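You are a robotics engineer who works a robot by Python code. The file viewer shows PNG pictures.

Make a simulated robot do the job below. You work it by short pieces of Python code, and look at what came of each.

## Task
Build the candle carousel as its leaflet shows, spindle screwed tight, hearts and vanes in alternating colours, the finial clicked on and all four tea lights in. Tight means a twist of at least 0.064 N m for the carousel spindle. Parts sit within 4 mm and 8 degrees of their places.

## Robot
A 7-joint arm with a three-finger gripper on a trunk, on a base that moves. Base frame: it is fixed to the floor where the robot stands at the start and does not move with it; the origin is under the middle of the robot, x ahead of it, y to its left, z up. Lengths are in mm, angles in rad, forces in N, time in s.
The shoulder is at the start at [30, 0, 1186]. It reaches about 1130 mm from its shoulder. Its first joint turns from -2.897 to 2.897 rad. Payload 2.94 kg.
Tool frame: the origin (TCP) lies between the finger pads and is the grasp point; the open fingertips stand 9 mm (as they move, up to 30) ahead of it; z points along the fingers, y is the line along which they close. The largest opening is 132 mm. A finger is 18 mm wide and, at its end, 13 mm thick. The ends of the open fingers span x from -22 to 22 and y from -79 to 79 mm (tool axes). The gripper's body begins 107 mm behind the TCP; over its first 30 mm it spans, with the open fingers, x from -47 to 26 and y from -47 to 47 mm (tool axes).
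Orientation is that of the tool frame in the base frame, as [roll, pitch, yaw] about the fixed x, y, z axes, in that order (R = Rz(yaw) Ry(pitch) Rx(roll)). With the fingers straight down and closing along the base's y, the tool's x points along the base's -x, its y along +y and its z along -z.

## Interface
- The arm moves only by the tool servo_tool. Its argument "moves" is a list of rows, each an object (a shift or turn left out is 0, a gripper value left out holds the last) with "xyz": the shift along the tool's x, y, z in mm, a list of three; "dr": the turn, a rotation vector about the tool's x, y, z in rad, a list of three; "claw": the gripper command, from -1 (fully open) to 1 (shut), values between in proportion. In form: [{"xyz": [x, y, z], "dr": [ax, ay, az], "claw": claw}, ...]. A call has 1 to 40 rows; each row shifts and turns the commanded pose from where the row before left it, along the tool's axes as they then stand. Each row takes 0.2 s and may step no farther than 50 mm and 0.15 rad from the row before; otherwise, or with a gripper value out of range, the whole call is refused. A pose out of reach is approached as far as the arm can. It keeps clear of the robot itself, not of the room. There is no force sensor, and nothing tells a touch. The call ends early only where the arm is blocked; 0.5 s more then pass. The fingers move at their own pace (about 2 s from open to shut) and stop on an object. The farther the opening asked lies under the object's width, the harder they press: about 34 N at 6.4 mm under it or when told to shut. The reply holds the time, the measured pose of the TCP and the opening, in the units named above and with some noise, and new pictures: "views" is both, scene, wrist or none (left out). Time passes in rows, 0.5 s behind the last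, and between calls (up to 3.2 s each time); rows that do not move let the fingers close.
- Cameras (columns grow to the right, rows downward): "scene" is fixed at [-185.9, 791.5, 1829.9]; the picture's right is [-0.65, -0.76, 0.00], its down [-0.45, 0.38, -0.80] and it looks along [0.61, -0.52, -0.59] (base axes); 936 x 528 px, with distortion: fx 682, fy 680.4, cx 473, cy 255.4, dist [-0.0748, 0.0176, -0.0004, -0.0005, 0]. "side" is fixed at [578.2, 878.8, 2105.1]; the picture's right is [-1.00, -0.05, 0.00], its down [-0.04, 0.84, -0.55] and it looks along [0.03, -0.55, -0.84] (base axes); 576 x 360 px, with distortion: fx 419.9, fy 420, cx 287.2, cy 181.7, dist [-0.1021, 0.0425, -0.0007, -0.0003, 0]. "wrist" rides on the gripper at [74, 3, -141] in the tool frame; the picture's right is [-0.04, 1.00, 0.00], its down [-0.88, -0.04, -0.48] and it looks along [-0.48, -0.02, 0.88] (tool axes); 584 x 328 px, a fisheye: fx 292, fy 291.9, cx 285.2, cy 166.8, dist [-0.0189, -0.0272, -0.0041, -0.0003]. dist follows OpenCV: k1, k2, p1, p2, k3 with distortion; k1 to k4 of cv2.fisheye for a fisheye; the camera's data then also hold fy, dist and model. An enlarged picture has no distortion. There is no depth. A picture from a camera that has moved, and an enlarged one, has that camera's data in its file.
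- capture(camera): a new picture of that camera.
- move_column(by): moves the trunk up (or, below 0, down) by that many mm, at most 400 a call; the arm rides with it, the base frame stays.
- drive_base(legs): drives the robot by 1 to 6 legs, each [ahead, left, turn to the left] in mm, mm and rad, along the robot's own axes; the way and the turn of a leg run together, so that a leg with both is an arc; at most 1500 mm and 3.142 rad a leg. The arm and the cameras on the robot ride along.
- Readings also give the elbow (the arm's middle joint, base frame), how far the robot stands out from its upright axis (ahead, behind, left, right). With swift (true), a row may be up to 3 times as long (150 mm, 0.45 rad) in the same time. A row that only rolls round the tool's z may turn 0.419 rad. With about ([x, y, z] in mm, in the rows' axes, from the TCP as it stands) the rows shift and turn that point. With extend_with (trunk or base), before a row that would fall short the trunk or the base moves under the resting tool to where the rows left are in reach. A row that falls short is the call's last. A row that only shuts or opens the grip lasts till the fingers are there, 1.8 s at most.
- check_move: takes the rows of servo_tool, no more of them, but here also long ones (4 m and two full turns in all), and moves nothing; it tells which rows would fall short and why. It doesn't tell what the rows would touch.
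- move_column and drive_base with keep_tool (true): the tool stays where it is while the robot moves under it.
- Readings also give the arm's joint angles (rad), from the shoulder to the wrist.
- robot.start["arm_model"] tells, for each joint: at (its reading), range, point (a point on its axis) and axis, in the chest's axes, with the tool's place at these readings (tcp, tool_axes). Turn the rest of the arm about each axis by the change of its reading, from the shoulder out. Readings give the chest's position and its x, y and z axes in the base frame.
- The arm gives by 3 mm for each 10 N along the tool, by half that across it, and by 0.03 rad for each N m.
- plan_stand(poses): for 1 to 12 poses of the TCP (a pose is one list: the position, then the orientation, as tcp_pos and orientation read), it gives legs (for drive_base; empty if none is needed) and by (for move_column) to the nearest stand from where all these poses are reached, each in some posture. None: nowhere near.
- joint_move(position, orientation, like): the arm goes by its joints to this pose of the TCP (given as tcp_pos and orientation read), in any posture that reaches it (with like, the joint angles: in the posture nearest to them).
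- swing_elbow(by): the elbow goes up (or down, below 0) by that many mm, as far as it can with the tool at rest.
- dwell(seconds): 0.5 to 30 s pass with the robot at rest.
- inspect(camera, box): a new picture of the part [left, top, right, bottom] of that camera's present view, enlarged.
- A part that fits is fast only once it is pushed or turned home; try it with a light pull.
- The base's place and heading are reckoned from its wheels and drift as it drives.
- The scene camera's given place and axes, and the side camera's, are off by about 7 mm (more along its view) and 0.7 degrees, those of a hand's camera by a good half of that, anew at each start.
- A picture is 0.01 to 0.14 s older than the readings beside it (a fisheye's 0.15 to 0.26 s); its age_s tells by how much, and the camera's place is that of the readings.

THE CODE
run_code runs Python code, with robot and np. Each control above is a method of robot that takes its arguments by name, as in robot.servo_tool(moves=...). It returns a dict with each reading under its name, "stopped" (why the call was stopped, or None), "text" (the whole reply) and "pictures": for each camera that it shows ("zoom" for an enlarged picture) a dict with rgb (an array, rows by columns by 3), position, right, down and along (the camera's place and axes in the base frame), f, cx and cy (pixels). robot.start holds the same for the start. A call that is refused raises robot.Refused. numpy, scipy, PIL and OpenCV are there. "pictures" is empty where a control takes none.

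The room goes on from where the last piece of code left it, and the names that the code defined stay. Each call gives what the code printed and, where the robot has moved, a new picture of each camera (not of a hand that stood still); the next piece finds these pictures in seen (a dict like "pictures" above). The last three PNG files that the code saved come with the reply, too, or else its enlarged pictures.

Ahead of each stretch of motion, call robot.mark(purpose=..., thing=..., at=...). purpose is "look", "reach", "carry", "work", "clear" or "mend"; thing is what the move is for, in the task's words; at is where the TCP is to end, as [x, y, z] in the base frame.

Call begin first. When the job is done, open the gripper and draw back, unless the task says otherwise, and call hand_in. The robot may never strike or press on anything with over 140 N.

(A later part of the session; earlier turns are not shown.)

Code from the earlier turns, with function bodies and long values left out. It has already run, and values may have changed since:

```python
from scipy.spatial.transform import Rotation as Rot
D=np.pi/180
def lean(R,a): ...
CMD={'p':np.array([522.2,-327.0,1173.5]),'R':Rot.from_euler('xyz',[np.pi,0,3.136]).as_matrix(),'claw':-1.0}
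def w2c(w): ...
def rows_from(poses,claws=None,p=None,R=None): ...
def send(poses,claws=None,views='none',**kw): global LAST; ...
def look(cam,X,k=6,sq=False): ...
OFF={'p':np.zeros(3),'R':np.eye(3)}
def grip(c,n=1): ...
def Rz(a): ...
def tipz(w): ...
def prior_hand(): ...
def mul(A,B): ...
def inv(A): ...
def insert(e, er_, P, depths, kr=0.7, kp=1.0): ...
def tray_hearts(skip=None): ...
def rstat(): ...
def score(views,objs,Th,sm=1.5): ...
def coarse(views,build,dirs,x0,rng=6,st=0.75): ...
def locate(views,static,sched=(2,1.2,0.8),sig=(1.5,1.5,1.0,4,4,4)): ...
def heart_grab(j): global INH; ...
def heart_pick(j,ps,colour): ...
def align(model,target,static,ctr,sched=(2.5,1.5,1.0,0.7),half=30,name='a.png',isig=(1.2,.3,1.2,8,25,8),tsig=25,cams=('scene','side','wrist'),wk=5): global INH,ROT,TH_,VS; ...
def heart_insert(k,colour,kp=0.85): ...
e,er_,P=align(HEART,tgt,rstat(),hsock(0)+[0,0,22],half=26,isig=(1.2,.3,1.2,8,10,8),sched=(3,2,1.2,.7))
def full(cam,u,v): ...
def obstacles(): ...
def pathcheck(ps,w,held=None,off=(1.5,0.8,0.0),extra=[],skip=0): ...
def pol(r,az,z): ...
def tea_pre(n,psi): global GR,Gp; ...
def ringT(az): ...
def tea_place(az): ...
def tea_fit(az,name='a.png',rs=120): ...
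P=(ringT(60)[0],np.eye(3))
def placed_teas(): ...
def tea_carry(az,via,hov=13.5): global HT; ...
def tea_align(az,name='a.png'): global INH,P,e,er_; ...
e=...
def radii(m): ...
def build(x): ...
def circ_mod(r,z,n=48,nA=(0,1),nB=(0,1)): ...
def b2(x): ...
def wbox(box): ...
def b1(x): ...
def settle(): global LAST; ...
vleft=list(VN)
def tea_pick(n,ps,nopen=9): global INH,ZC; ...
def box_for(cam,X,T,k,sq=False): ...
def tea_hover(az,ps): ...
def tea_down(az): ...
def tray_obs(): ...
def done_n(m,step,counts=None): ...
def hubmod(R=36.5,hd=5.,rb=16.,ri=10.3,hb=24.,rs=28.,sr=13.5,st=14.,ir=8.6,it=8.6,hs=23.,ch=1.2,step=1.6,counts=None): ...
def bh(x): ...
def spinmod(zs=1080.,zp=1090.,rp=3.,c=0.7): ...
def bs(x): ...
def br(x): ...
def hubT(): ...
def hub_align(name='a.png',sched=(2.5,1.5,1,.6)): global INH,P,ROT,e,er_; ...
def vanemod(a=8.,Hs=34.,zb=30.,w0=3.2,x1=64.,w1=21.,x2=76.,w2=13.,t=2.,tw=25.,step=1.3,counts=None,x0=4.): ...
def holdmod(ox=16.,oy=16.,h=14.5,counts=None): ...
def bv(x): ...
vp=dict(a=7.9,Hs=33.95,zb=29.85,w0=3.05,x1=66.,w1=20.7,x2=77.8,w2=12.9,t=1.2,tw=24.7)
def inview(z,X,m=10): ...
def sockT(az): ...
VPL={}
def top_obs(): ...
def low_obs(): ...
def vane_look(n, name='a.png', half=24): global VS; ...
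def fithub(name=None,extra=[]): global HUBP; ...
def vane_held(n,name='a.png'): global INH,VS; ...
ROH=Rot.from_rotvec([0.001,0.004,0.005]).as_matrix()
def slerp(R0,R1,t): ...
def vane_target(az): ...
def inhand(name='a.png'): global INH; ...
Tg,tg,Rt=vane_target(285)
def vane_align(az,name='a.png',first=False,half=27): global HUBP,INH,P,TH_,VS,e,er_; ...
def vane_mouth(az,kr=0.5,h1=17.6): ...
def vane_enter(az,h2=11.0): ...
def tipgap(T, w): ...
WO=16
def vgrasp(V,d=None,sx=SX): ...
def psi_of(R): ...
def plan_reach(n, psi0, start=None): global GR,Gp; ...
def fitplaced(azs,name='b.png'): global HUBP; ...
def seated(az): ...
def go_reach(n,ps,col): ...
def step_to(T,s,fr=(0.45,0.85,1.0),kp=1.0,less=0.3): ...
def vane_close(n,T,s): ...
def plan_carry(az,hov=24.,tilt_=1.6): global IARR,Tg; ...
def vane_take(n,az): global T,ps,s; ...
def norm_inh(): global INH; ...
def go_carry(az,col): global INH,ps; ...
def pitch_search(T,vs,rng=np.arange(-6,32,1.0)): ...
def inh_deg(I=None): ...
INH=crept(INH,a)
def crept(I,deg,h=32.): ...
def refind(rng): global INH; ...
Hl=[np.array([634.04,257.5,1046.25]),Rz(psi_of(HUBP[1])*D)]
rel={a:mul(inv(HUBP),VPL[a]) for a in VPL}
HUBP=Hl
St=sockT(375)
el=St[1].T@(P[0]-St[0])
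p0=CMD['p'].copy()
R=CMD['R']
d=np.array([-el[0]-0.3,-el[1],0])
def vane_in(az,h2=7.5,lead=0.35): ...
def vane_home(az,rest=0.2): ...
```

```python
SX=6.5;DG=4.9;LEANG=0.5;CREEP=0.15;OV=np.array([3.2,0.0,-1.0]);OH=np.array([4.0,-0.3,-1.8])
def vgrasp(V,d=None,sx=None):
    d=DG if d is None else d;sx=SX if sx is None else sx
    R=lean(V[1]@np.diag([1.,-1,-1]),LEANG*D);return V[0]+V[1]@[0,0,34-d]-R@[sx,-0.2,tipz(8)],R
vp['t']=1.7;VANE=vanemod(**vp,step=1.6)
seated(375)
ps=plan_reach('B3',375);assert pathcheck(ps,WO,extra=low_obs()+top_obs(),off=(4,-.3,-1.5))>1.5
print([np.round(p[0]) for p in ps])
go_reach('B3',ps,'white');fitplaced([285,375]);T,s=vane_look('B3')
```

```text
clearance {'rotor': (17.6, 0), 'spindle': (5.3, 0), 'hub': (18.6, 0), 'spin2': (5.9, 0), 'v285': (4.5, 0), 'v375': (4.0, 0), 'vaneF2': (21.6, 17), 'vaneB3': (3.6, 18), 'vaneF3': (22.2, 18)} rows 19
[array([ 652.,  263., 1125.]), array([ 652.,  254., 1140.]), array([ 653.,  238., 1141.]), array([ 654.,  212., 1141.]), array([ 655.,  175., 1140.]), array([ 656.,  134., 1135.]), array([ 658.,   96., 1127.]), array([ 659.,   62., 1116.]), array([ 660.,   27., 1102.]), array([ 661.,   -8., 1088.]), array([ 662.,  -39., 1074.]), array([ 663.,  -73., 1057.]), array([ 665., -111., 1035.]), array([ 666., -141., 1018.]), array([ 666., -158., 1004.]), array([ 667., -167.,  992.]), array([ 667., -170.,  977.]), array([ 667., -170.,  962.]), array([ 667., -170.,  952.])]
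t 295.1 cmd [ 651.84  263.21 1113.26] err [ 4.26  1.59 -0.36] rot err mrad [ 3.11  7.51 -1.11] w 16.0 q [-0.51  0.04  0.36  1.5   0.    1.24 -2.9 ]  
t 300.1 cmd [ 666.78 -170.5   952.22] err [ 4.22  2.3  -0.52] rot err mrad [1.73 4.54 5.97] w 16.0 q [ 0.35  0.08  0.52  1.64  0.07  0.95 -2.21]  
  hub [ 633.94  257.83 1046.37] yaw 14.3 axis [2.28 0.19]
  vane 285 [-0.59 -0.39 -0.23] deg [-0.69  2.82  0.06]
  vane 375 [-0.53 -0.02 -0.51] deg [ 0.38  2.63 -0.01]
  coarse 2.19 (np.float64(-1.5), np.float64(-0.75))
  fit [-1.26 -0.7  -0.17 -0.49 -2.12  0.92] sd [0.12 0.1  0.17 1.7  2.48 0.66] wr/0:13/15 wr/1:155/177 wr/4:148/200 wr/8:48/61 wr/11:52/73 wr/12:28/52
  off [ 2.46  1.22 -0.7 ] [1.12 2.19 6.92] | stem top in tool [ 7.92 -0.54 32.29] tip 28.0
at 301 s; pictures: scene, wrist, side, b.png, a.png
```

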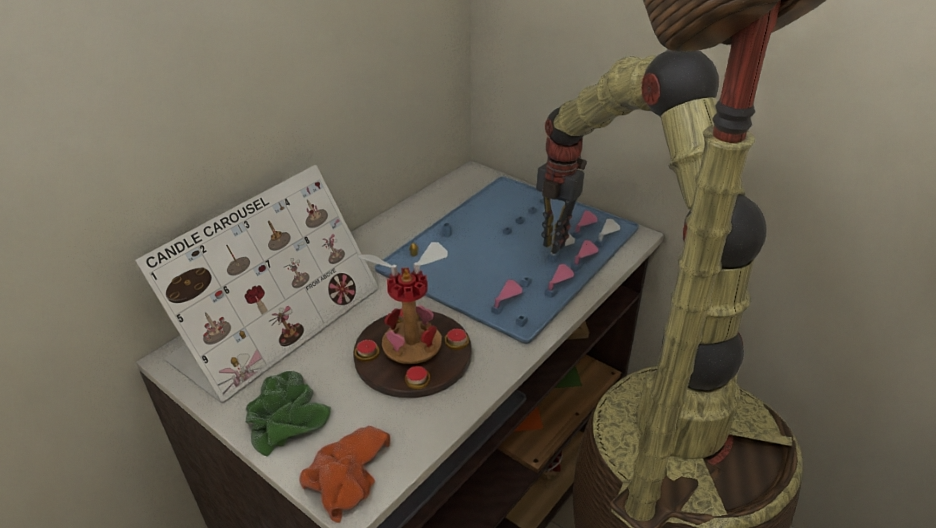

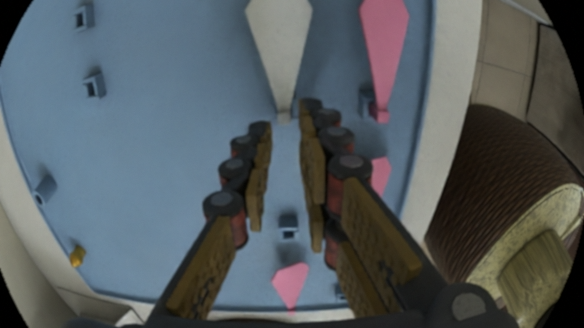

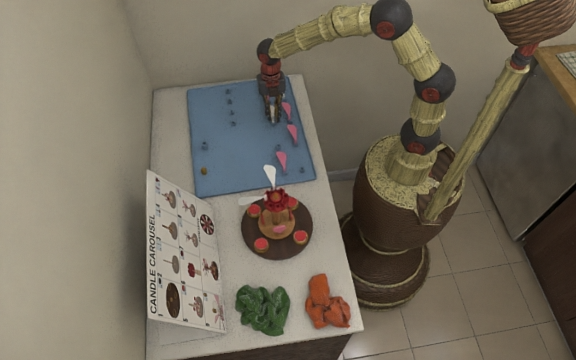

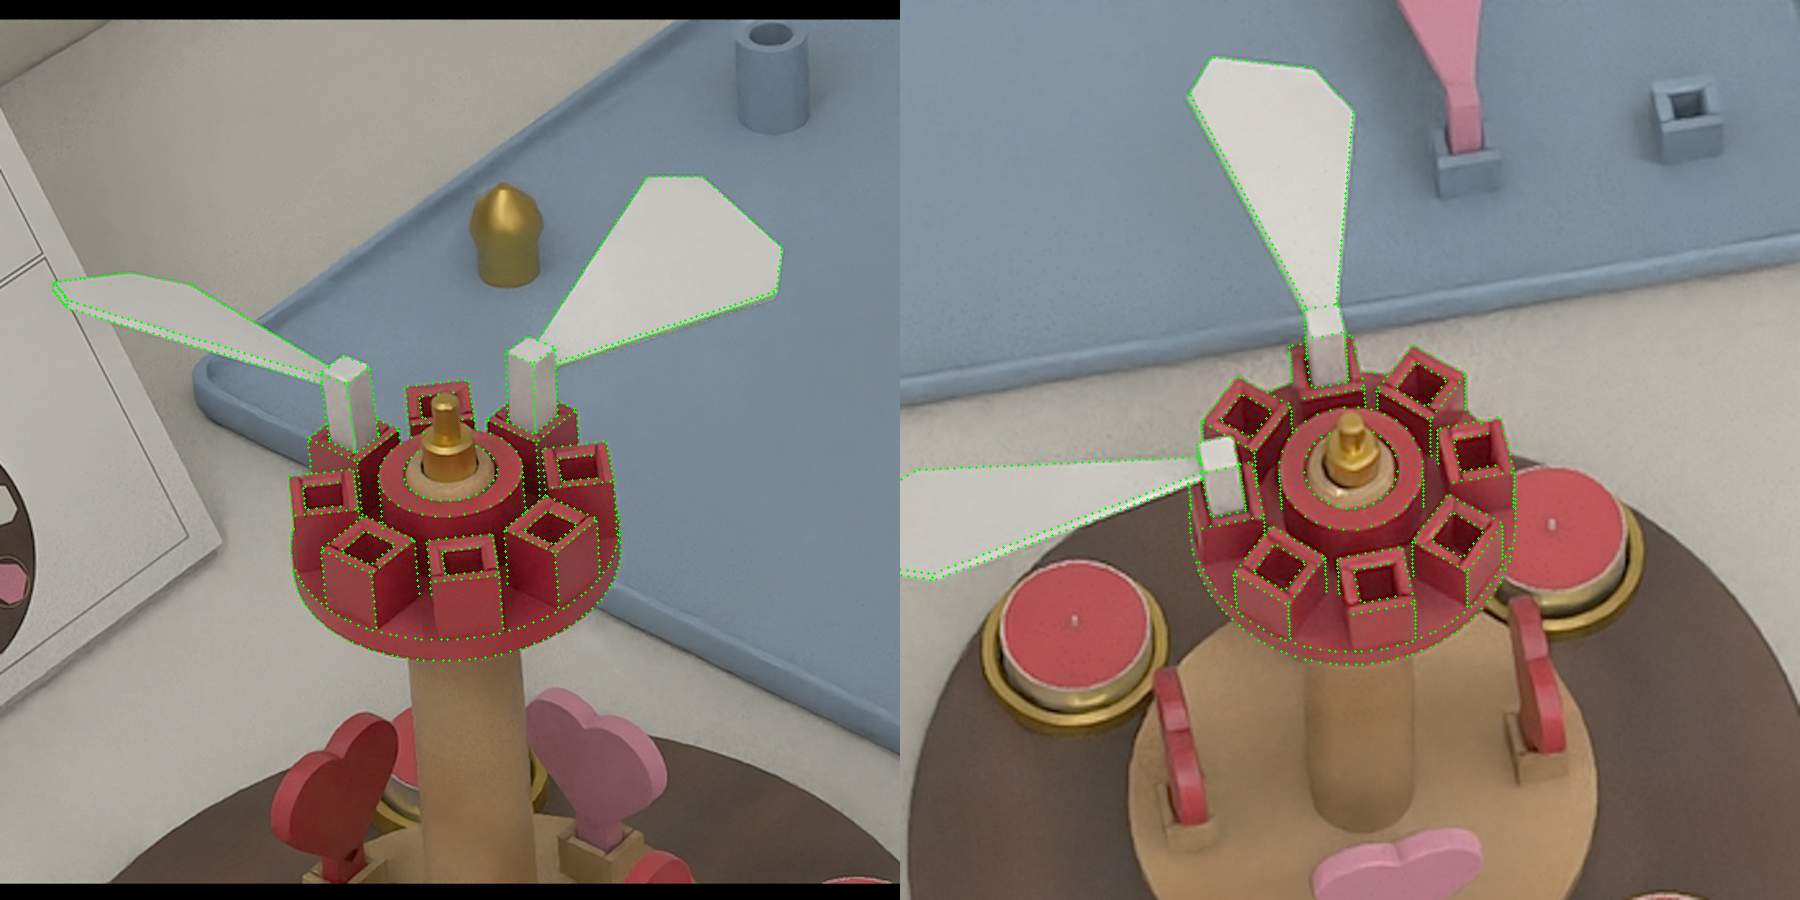

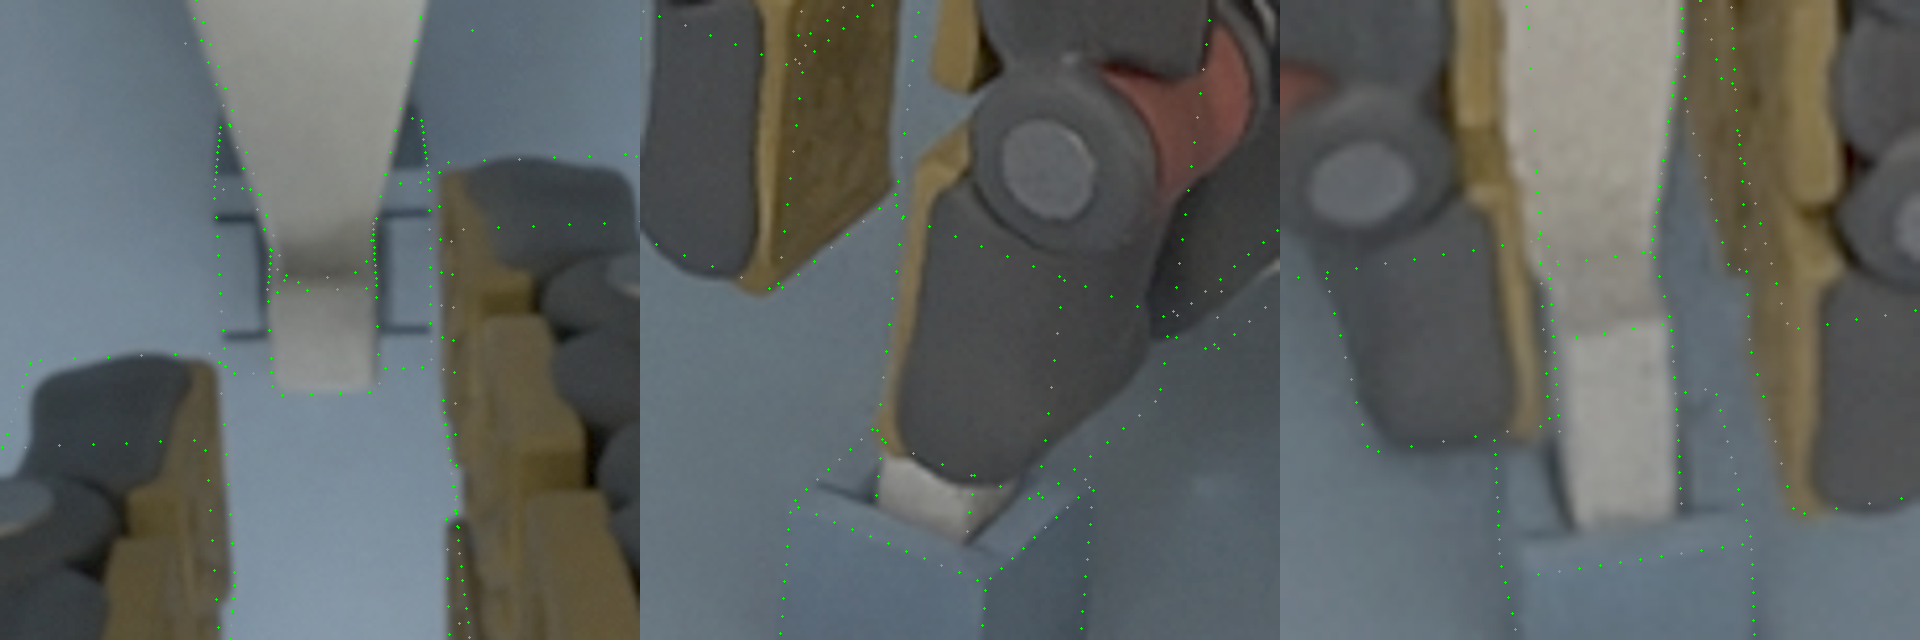

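```python
def step_to(T,s,fr=(0.45,0.85,1.0),kp=1.0,less=0.2):
    d=s-np.array([SX,-0.8,tipz(8)-DG+less]);p0=CMD['p'].copy();R=CMD['R']
    lat=T[1]@np.r_[d[:2],0]*kp;ax=T[1]@np.r_[0,0,d[2]]
    send([(p0+lat*min(1,f*1.6)+ax*f,R) for f in fr]);settle()
def vane_close(n,T,s):
    d=s-np.array([SX,-0.3,tipz(8)-DG]);p=CMD['p']+T[1]@(d*0.9);R=CMD['R']
    assert np.abs(d).max()<2.8
    if abs(d[0])>0.6 or abs(d[1])>0.7 or abs(d[2])>0.6: send([(p,R),(p,R)],[None,w2c(1.4)])
    else: grip(w2c(1.4))
def vane_take(n):
    global T,s
    step_to(T,s);T,s=vane_look(n);vane_close(n,T,s);vane_held(n,'b.png');vleft.remove(n)
vane_take('B3')
```

```text
t 301.4 cmd [ 666.66 -171.25  942.14] err [4.14 2.05 0.06] rot err mrad [0.52 5.27 6.04] w 16.0 q [ 0.35  0.09  0.53  1.64  0.07  0.93 -2.22]  
  coarse 2.18 (np.float64(-0.75), np.float64(-0.75))
  fit [-0.33 -0.81 -0.05  1.1  -1.62  0.49] sd [0.1  0.09 0.17 1.88 2.49 0.66] wr/0:13/13 wr/1:147/172 wr/4:138/198 wr/8:44/61 wr/11:45/67 wr/12:22/32
  off [4.05 1.37 0.37] [1.76 3.92 6.62] | stem top in tool [ 6.37  0.73 23.38] tip 28.0
t 303.0 cmd [ 665.71 -171.28  941.  ] err [ 3.69  1.78 -0.7 ] rot err mrad [2.   7.68 5.19] w 7.9 q [ 0.36  0.09  0.53  1.64  0.07  0.93 -2.22]  
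  fit [ -0.76  -0.54   1.43   3.63  -4.09   2.33  -0.8   -0.06   0.11   6.33 -10.47   1.39] sd [ 0.13  0.14  0.19  1.94  2.24  0.96  0.12  0.14  0.26  4.87 10.02  2.25] wr/0:145/189 wr/1:26/26 wr/2:140/171 wr/8:46/61 wr/11:30/41 wr/12:11/18 sc/0:38/58 sc/1:138/200 sc/2:140/200 sc/3:171/221 sc/4:39/53 sc/5:141/200 sc/7:23/31 sc/8:68/86 sc/9:64/82 sc/11:80/93 sc/12:45/55 sc/13:64/82 si/0:24/24 si/1:150/199 si/2:138/177 si/3:4/4 si/7:62/87 si/8:62/87 si/9:27/34 si/11:37/48 si/12:33/40
  stem top in tool [ 6.19 -0.32 22.15] turn in hand (deg) [ 0.57 -0.47  0.3 ] w 7.9
at 303 s; pictures: scene, wrist, side, a.png, b.png
```

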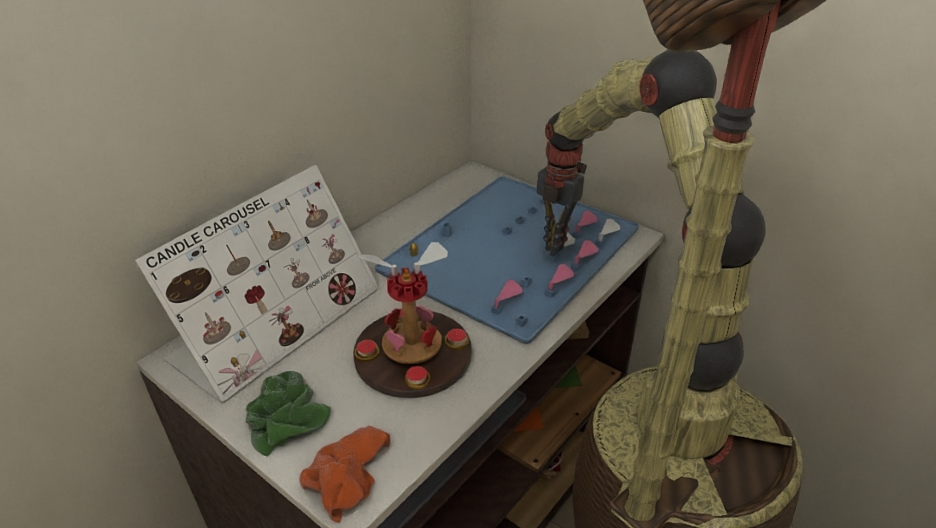

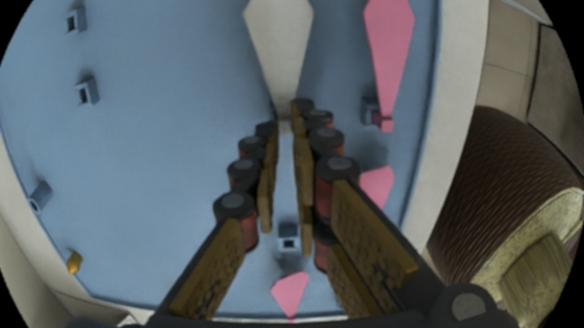

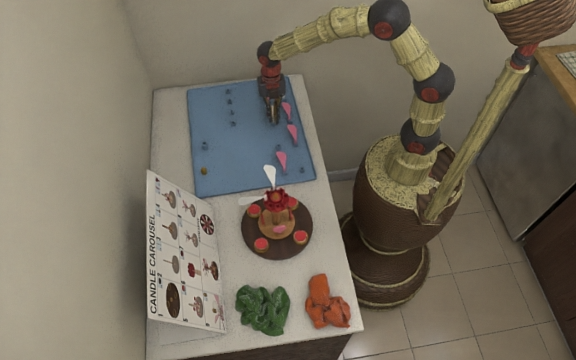

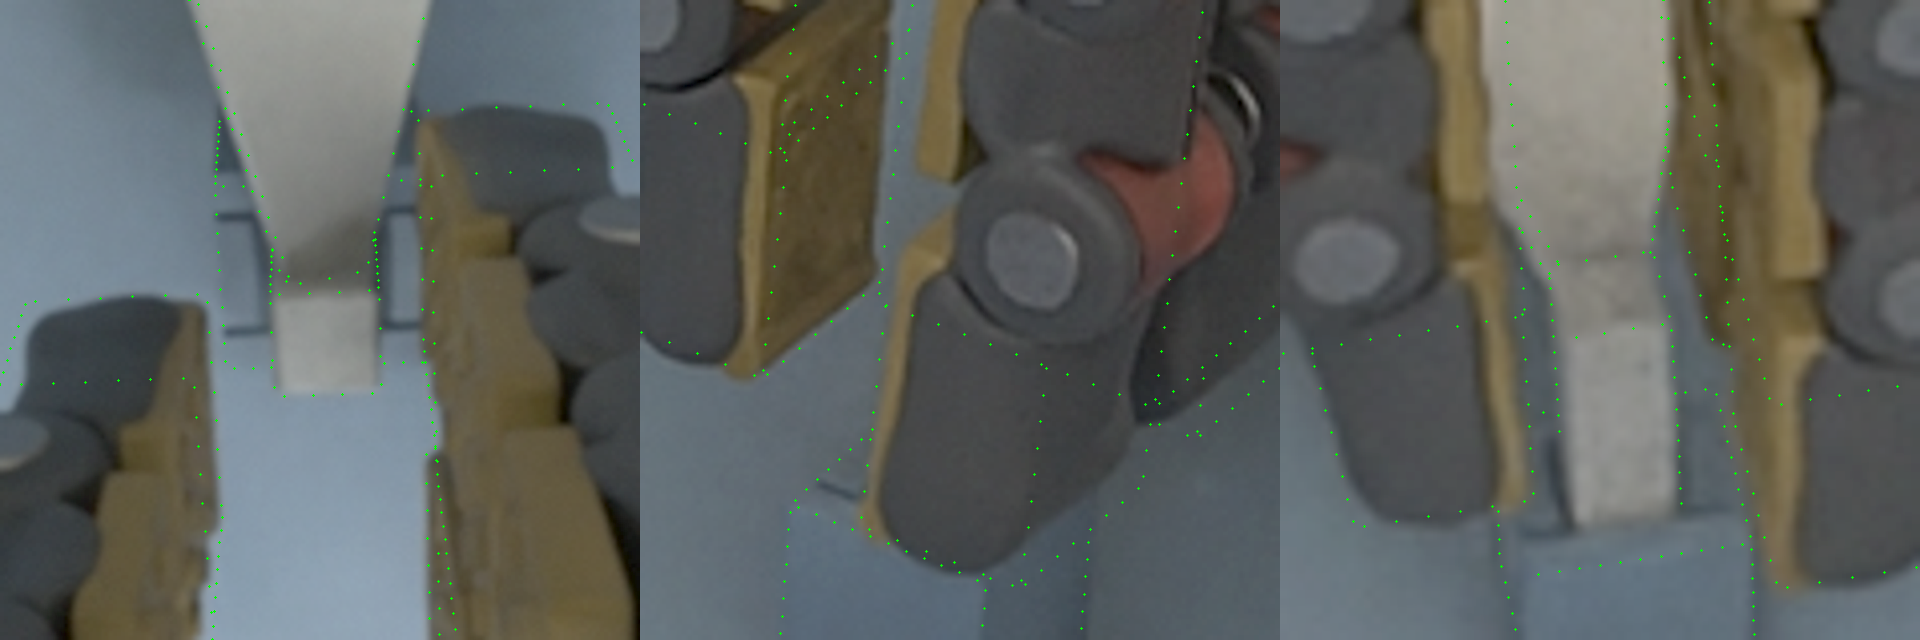

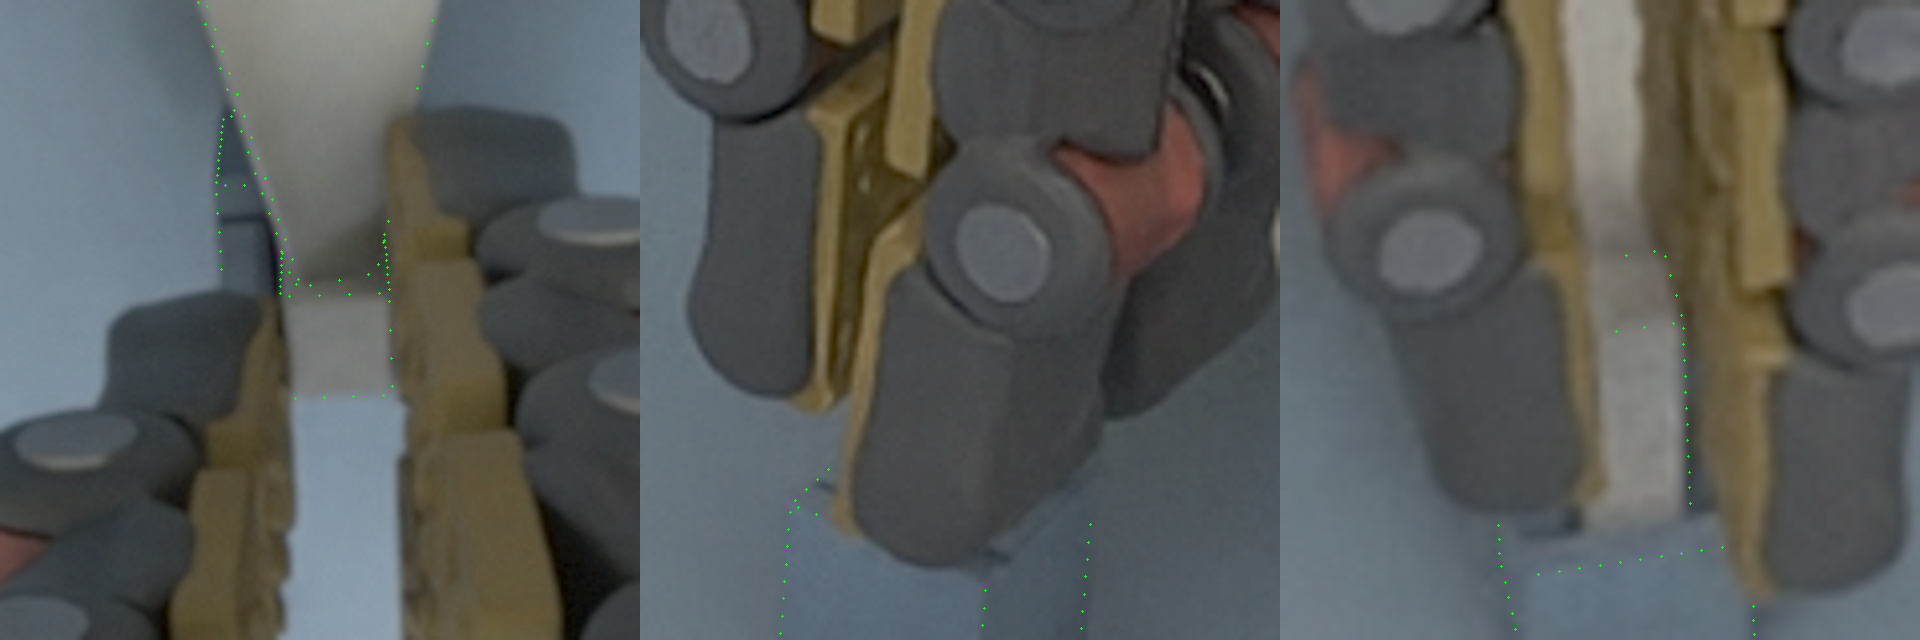

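```python
def norm_inh():
    global INH
    top=INH[0]+INH[1]@[0,0,34];rv=Rot.from_matrix(INH[1]@np.diag([1.,-1,-1])).as_rotvec()
    Rn=Rot.from_rotvec([-0.4*D,rv[1]*0.7+0.3*(-LEANG*D),0]).as_matrix()@np.diag([1.,-1,-1]);INH=(np.r_[top[0],-0.35,top[2]]-Rn@[0,0,34],Rn)
def go_carry(az,col,hov=25.,tilt_=1.0):
    global INH,ps
    norm_inh();ps=plan_carry(az,hov,tilt_);assert pathcheck(ps[2:],8,held=(VANE,IARR),extra=low_obs()+top_obs(),off=OH)>3
    r=robot.check_move(moves=rows_from(ps[:40],None));assert 'every row' in r['text'],r['text']
    robot.mark(purpose='carry',thing=col+' vane',at=list(Tg[0]))
    send(ps);settle();INH=IARR;OFF['p']=OH.copy();OFF['R']=ROH
    refind(np.arange(-5,30,1.0));vane_align(az,first=True,half=30);print('  in hand deg',inh_deg(),'planned',inh_deg(IARR))
def refind(rng):
    global INH
    T=prior_hand();T=(T[0]+np.array([0,-1.3,-0.9]),T[1]);c=mul(T,INH);c=c[0]+c[1]@[25,0,22];vs=[look('scene',c),look('side',c),look('wrist',c,2.2)]
    a=pitch_search(T,vs,rng);INH=crept(INH,a)
go_carry(195,'white')
```

```text
clearance {'vaneF2': (24.5, 0), 'vaneF3': (20.3, 0), 'vaneB4': (33.2, 0), 'v285': (19.2, 19), 'rotor': (14.7, 19), 'spindle': (14.6, 19), 'hub': (8.7, 19), 'spin2': (15.2, 19), 'v375': (26.6, 19)} rows 20
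t 308.5 cmd [ 607.78  252.98 1135.3 ] err [ 5.62  0.12 -0.6 ] rot err mrad [-3.46  5.35  6.12] w 7.9 q [-0.54 -0.05  0.34  1.57 -0.01  1.29  0.28]  
  pitch search -1.0 4.88
  coarse 4.83 (np.float64(-0.75), np.float64(-0.75))
  fit [-0.9  -0.67 -0.48 -1.64 -1.66 -1.26 -0.2  -0.12  0.15 14.7  18.73  4.91 -0.04  0.06  0.05  0.24  0.3  -0.08] sd [0.11 0.09 0.16 0.73 0.81 0.87 0.07 0.08 0.19 4.81 3.18 1.83 0.04 0.04 0.06 1.04 1.03 0.78] sc/0:117/185 sc/1:529/560 sc/2:56/64 sc/3:52/101 sc/4:184/209 sc/8:14/19 si/0:89/95 si/1:539/586 si/2:60/72 si/3:105/122 si/4:187/189 si/7:36/41 si/8:60/73 wr/0:135/189 wr/1:114/139 wr/2:48/65 wr/3:91/97 wr/4:60/72 wr/6:55/56 wr/7:47/50 wr/8:18/25
  off [ 4.41 -0.13 -1.34] [-5.38  3.42  4.52] | foot - place (rad,tan,z) [ 1.07  0.92 25.27] deg [ 1.22 -1.41 -0.31] hub yaw 14.29 top in tool [ 5.93 -0.43 22.3 ]
  in hand deg [0.44 0.78 0.28] planned [-0.4  -1.29  0.  ]
at 309 s; pictures: scene, wrist, side, a.png
```

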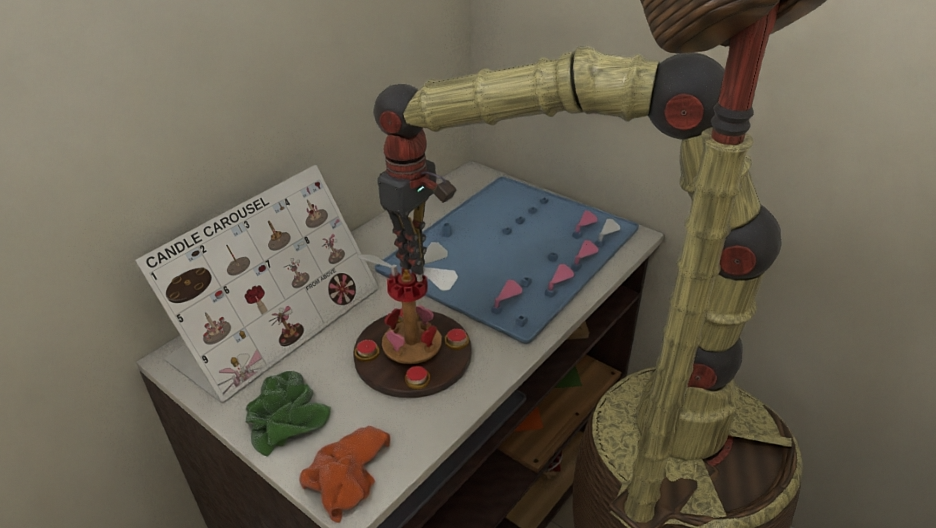

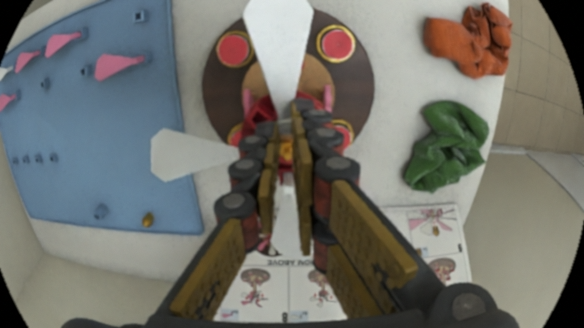

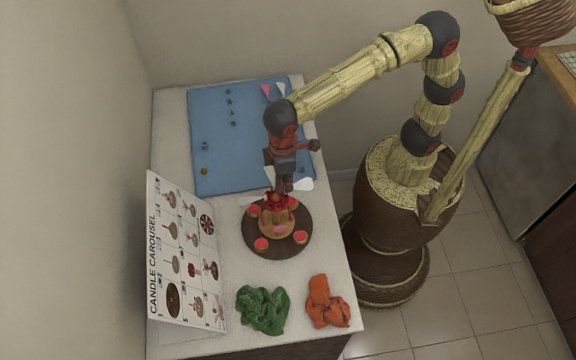

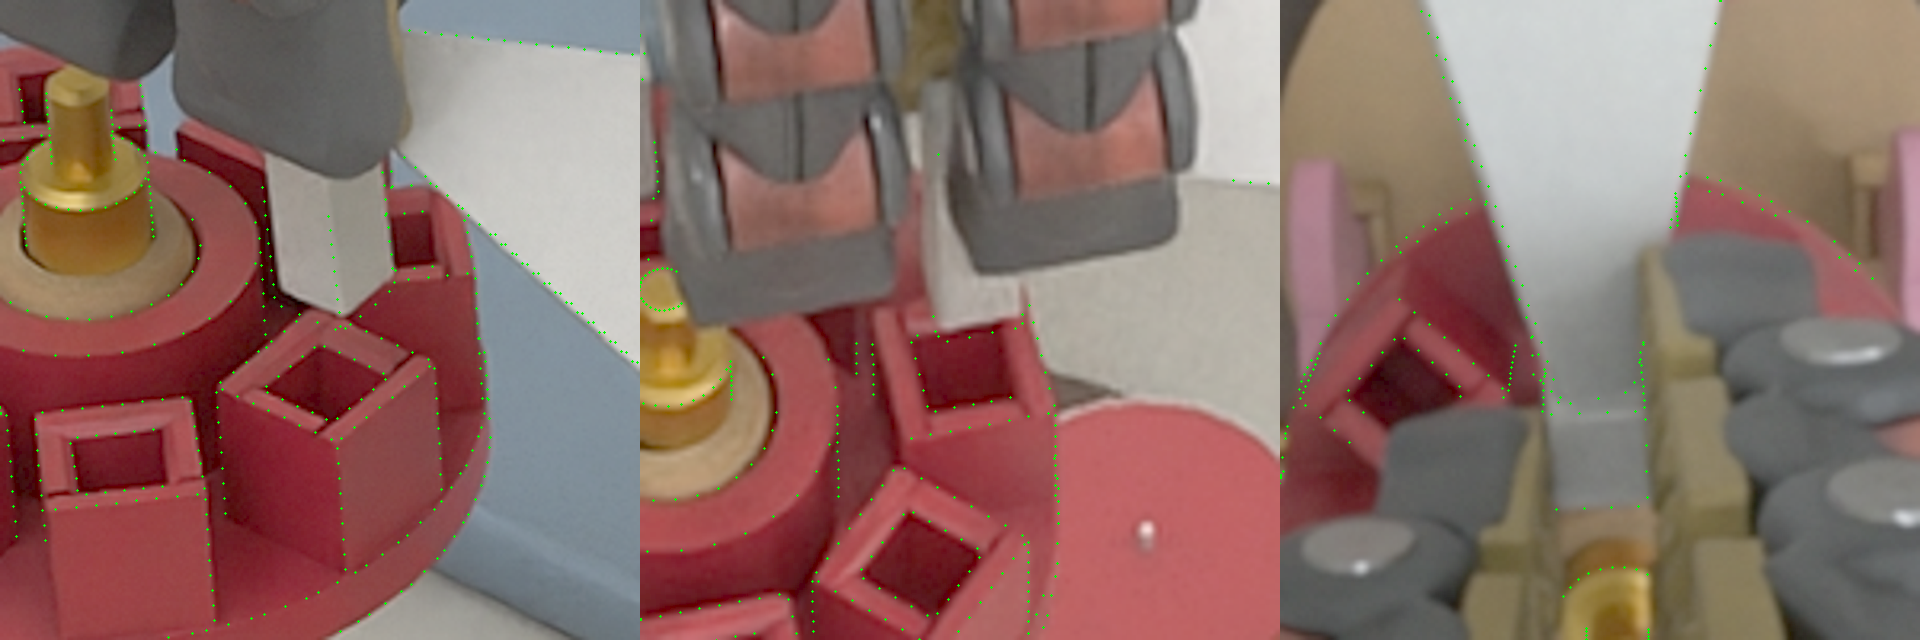

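```python
def vane_mouth(az,kr=0.0,h1=17.8):
    St=sockT(az);h=e[2]
    insert(e,er_,P,[(h-h1)*0.5,h-h1],kp=0.95,kr=kr);settle();vane_align(az,'b.png',half=30)
vane_mouth(195)
assert np.linalg.norm(e[:2])<2
vane_in(195,10.5)
```

```text
t 309.6 cmd [ 608.48  254.07 1127.83] err [5.92 0.83 0.07] rot err mrad [-3.46  5.35  6.12] w 7.9 q [-0.54 -0.04  0.35  1.57 -0.01  1.28  0.28]  
  coarse 4.83 (np.float64(0.75), np.float64(-0.75))
  fit [-1.16 -1.48 -0.33 -2.08 -1.75 -1.14 -0.11 -0.03  0.06  7.04  3.33  0.67  0.   -0.   -0.01  0.28  0.1   0.09] sd [0.11 0.08 0.16 0.72 0.81 0.84 0.07 0.08 0.19 4.92 3.   1.9  0.05 0.05 0.06 1.05 1.04 0.79] sc/0:125/162 sc/1:476/504 sc/2:40/46 sc/3:53/105 sc/4:182/209 sc/8:13/19 si/0:92/95 si/1:515/567 si/2:39/49 si/3:89/104 si/4:187/189 si/7:34/41 si/8:63/73 wr/0:126/189 wr/1:114/136 wr/2:44/65 wr/3:93/98 wr/4:61/74 wr/5:3/3 wr/6:55/56 wr/7:50/60 wr/8:20/24
  off [ 4.7  -0.42 -0.34] [-5.45  3.01  4.11] | foot - place (rad,tan,z) [-0.14  0.63 18.75] deg [ 1.65 -1.58 -0.38] hub yaw 14.3 top in tool [ 5.82 -0.44 22.36]
t 311.0 cmd [ 608.12  254.5  1119.57] err [ 4.08  1.7  -1.27] rot err mrad [-3.46  5.35  6.12] w 7.9 q [-0.54 -0.04  0.36  1.58 -0.01  1.25  0.29]  
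  coarse 4.84 (np.float64(0.0), np.float64(-0.75))
  fit [-0.9  -1.7  -0.22 -3.06 -2.09 -0.99 -0.02  0.    0.09  2.5   0.34 -0.83 -0.49 -0.03  0.   -2.31  5.21  1.59] sd [0.11 0.08 0.15 0.73 0.82 0.83 0.07 0.08 0.2  5.17 3.36 1.86 0.05 0.05 0.06 1.01 1.12 0.81] sc/0:116/145 sc/1:427/459 sc/2:6/8 sc/3:77/105 sc/4:169/194 sc/8:14/19 si/0:87/87 si/1:505/547 si/2:38/51 si/3:89/110 si/4:193/194 si/7:35/41 si/8:61/73 wr/0:131/189 wr/1:92/108 wr/2:34/66 wr/3:89/98 wr/4:61/74 wr/6:55/56 wr/7:51/64 wr/8:20/25
  off [ 3.86 -0.33 -1.09] [-5.71  2.98  4.74] | foot - place (rad,tan,z) [0.47 0.   9.49] deg [ 1.76 -1.28 -0.39] hub yaw 14.39 top in tool [ 5.79 -0.43 22.45]
   [0.99 0.99 0.28] hub axis [7.88 1.99] gaps (np.float64(2.14), np.float64(10.39), {285: np.float64(9.96), 375: np.float64(26.09)})
at 312 s; pictures: scene, wrist, side, b.png, c.png
```

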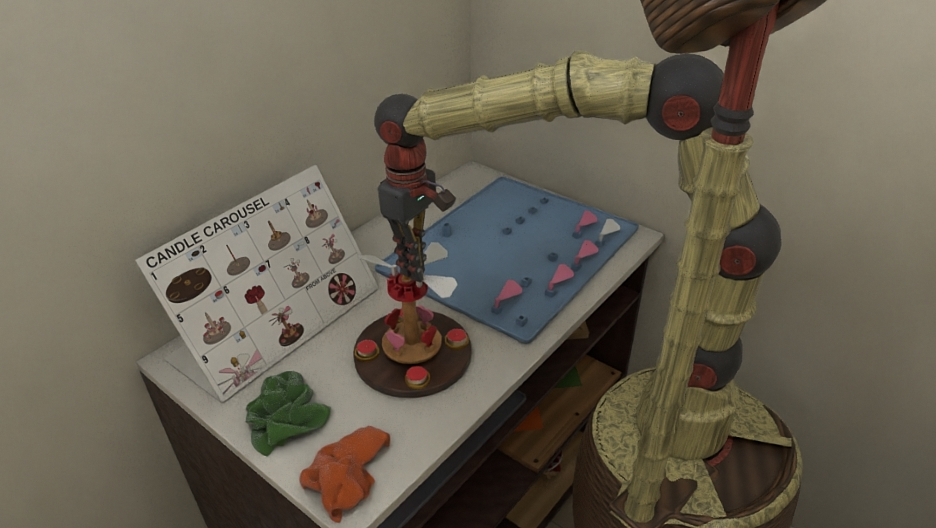

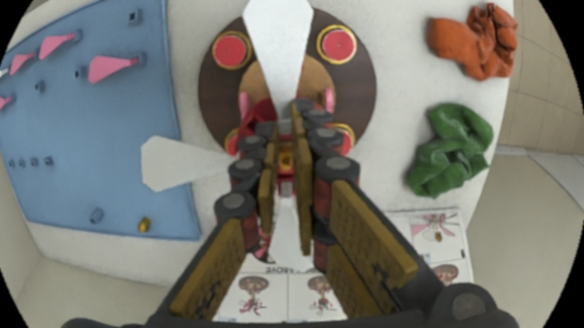

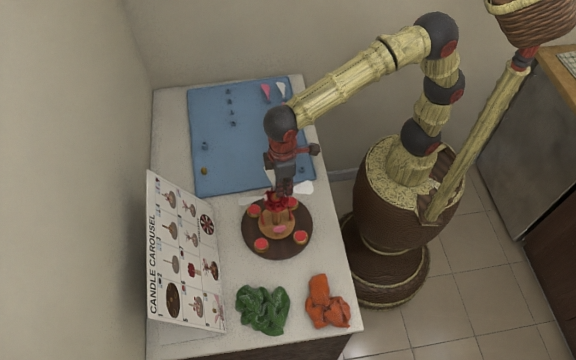

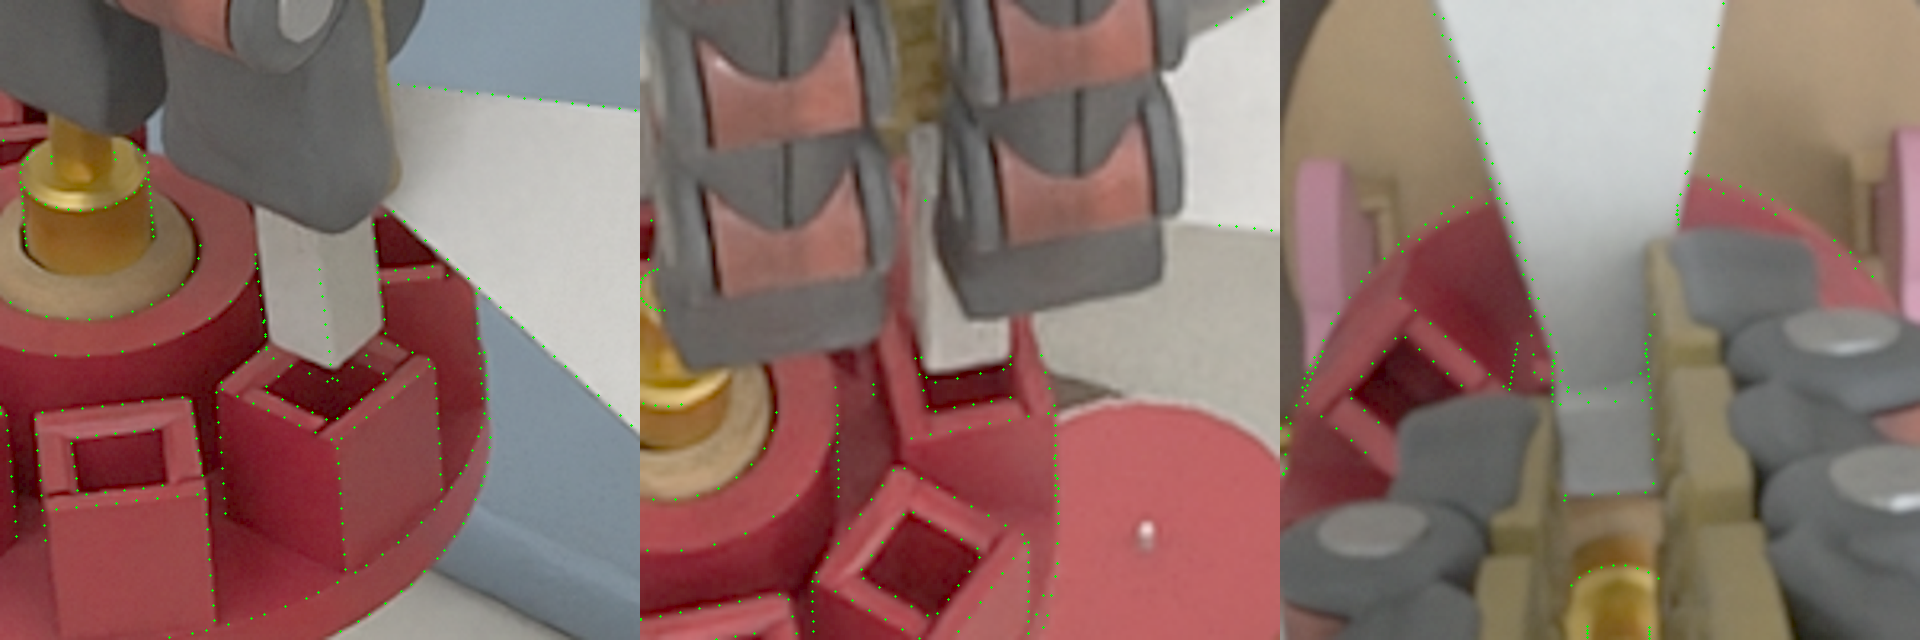

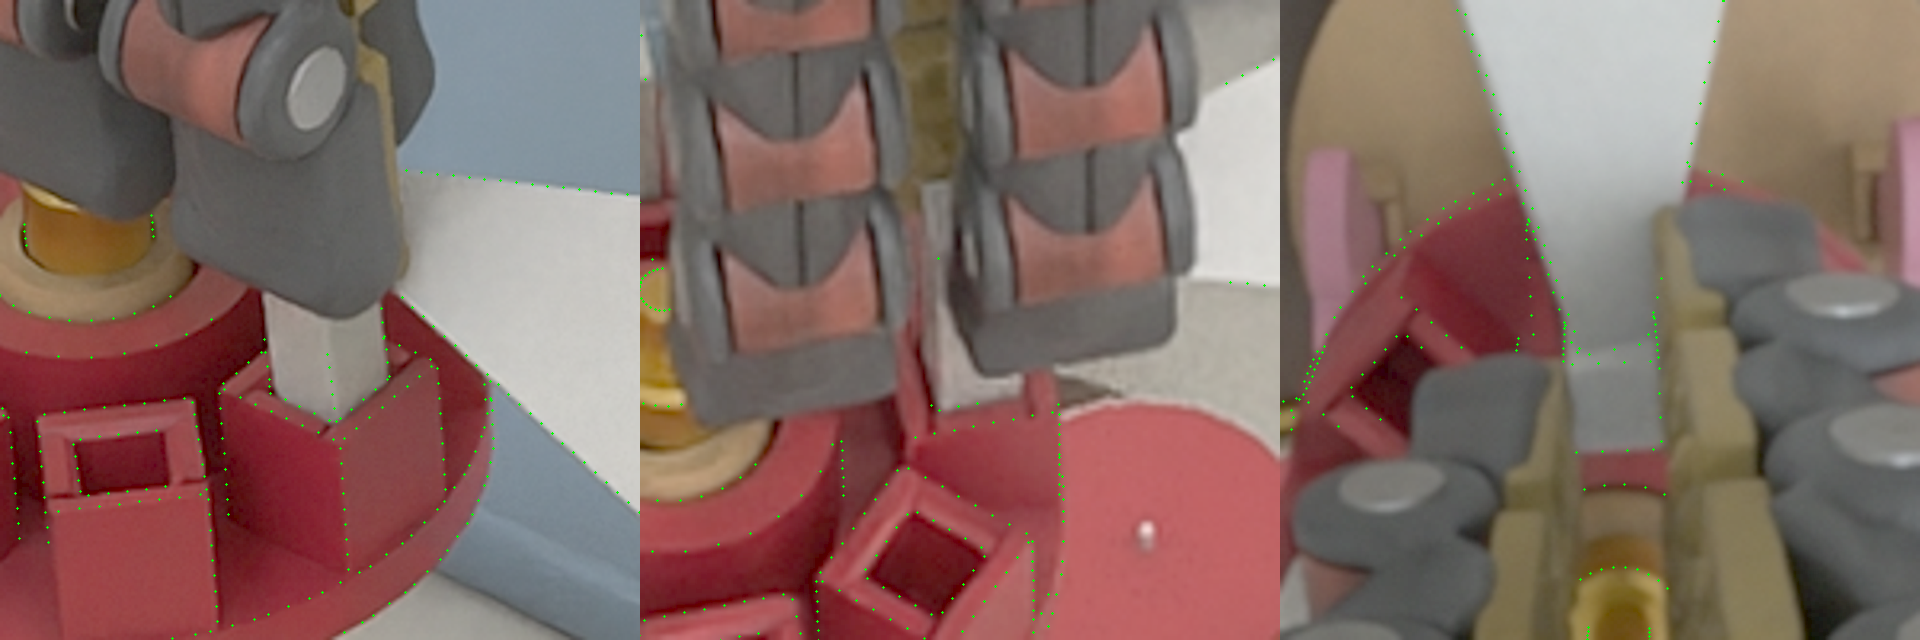

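```python
def vane_home(az,rest=0.2):
    St=sockT(az);el=St[1].T@e;top=St[1].T@(P[0]+P[1]@[0,0,31]-St[0]);ax=St[1].T@P[1][:,2];h=el[2];p0=CMD['p'].copy();R=CMD['R']
    d=St[1]@np.r_[(np.clip(23*ax[:2],-.7,.7)-top[:2])*[0.8,0.5],0];g=tipgap((TH_[0]+d-[0,0,h-rest],TH_[1]),8.1);print('  top',top,'gaps at end',g)
    assert g[0]>0.5 and min(list(g[2].values())+[9])>0.5
    fs=(0.3,0.68,1.0) if h<10 else (0.25,0.55,0.82,1.0)
    send([(p0+d*min(1,f*2)-[0,0,(h-rest)*f],R) for f in fs]);settle();vane_align(az,'c.png',half=30);print('  ',inh_deg(),'hub axis',1000*HUBP[1][:2,2],'gaps',tipgap(TH_,8.1))
vane_home(195)
```

```text
top [-0.23 -0.94 40.47] gaps at end (np.float64(2.01), np.float64(1.22), {285: np.float64(9.38), 375: np.float64(25.36)})
t 312.6 cmd [ 608.38  254.44 1110.28] err [ 3.62  1.46 -1.28] rot err mrad [-1.76  2.69  6.11] w 7.9 q [-0.54 -0.05  0.37  1.59 -0.01  1.23  0.29]  
  coarse 4.78 (np.float64(0.75), np.float64(0.0))
  fit [ -0.47  -1.2    0.15  -1.76  -2.    -1.23  -0.05  -0.01   0.03   2.42   1.98  -0.07  -0.56   0.38  -0.11   4.6  -10.08  -0.92] sd [0.11 0.07 0.15 0.72 0.83 0.83 0.07 0.09 0.21 5.57 3.74 1.93 0.05 0.05 0.06 1.13 1.11 0.83] sc/0:110/127 sc/1:386/411 sc/3:56/95 sc/4:169/181 sc/8:15/19 si/0:86/87 si/1:472/517 si/2:39/50 si/3:74/89 si/4:173/176 si/7:34/40 si/8:64/73 wr/0:138/189 wr/1:76/95 wr/2:49/67 wr/3:95/99 wr/4:56/68 wr/6:56/56 wr/7:53/65 wr/8:21/25
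  off [ 2.95 -0.02 -1.86] [-5.36  2.72  4.92] | foot - place (rad,tan,z) [ 0.43  0.2  -0.17] deg [ 1.99 -2.   -0.32] hub yaw 14.34 top in tool [ 5.73 -0.44 22.48]
   [1.13 1.1  0.27] hub axis [-2.2  -2.61] gaps (np.float64(2.62), np.float64(0.48), {285: np.float64(9.44), 375: np.float64(25.31)})
at 313 s; pictures: scene, wrist, side, c.png
```

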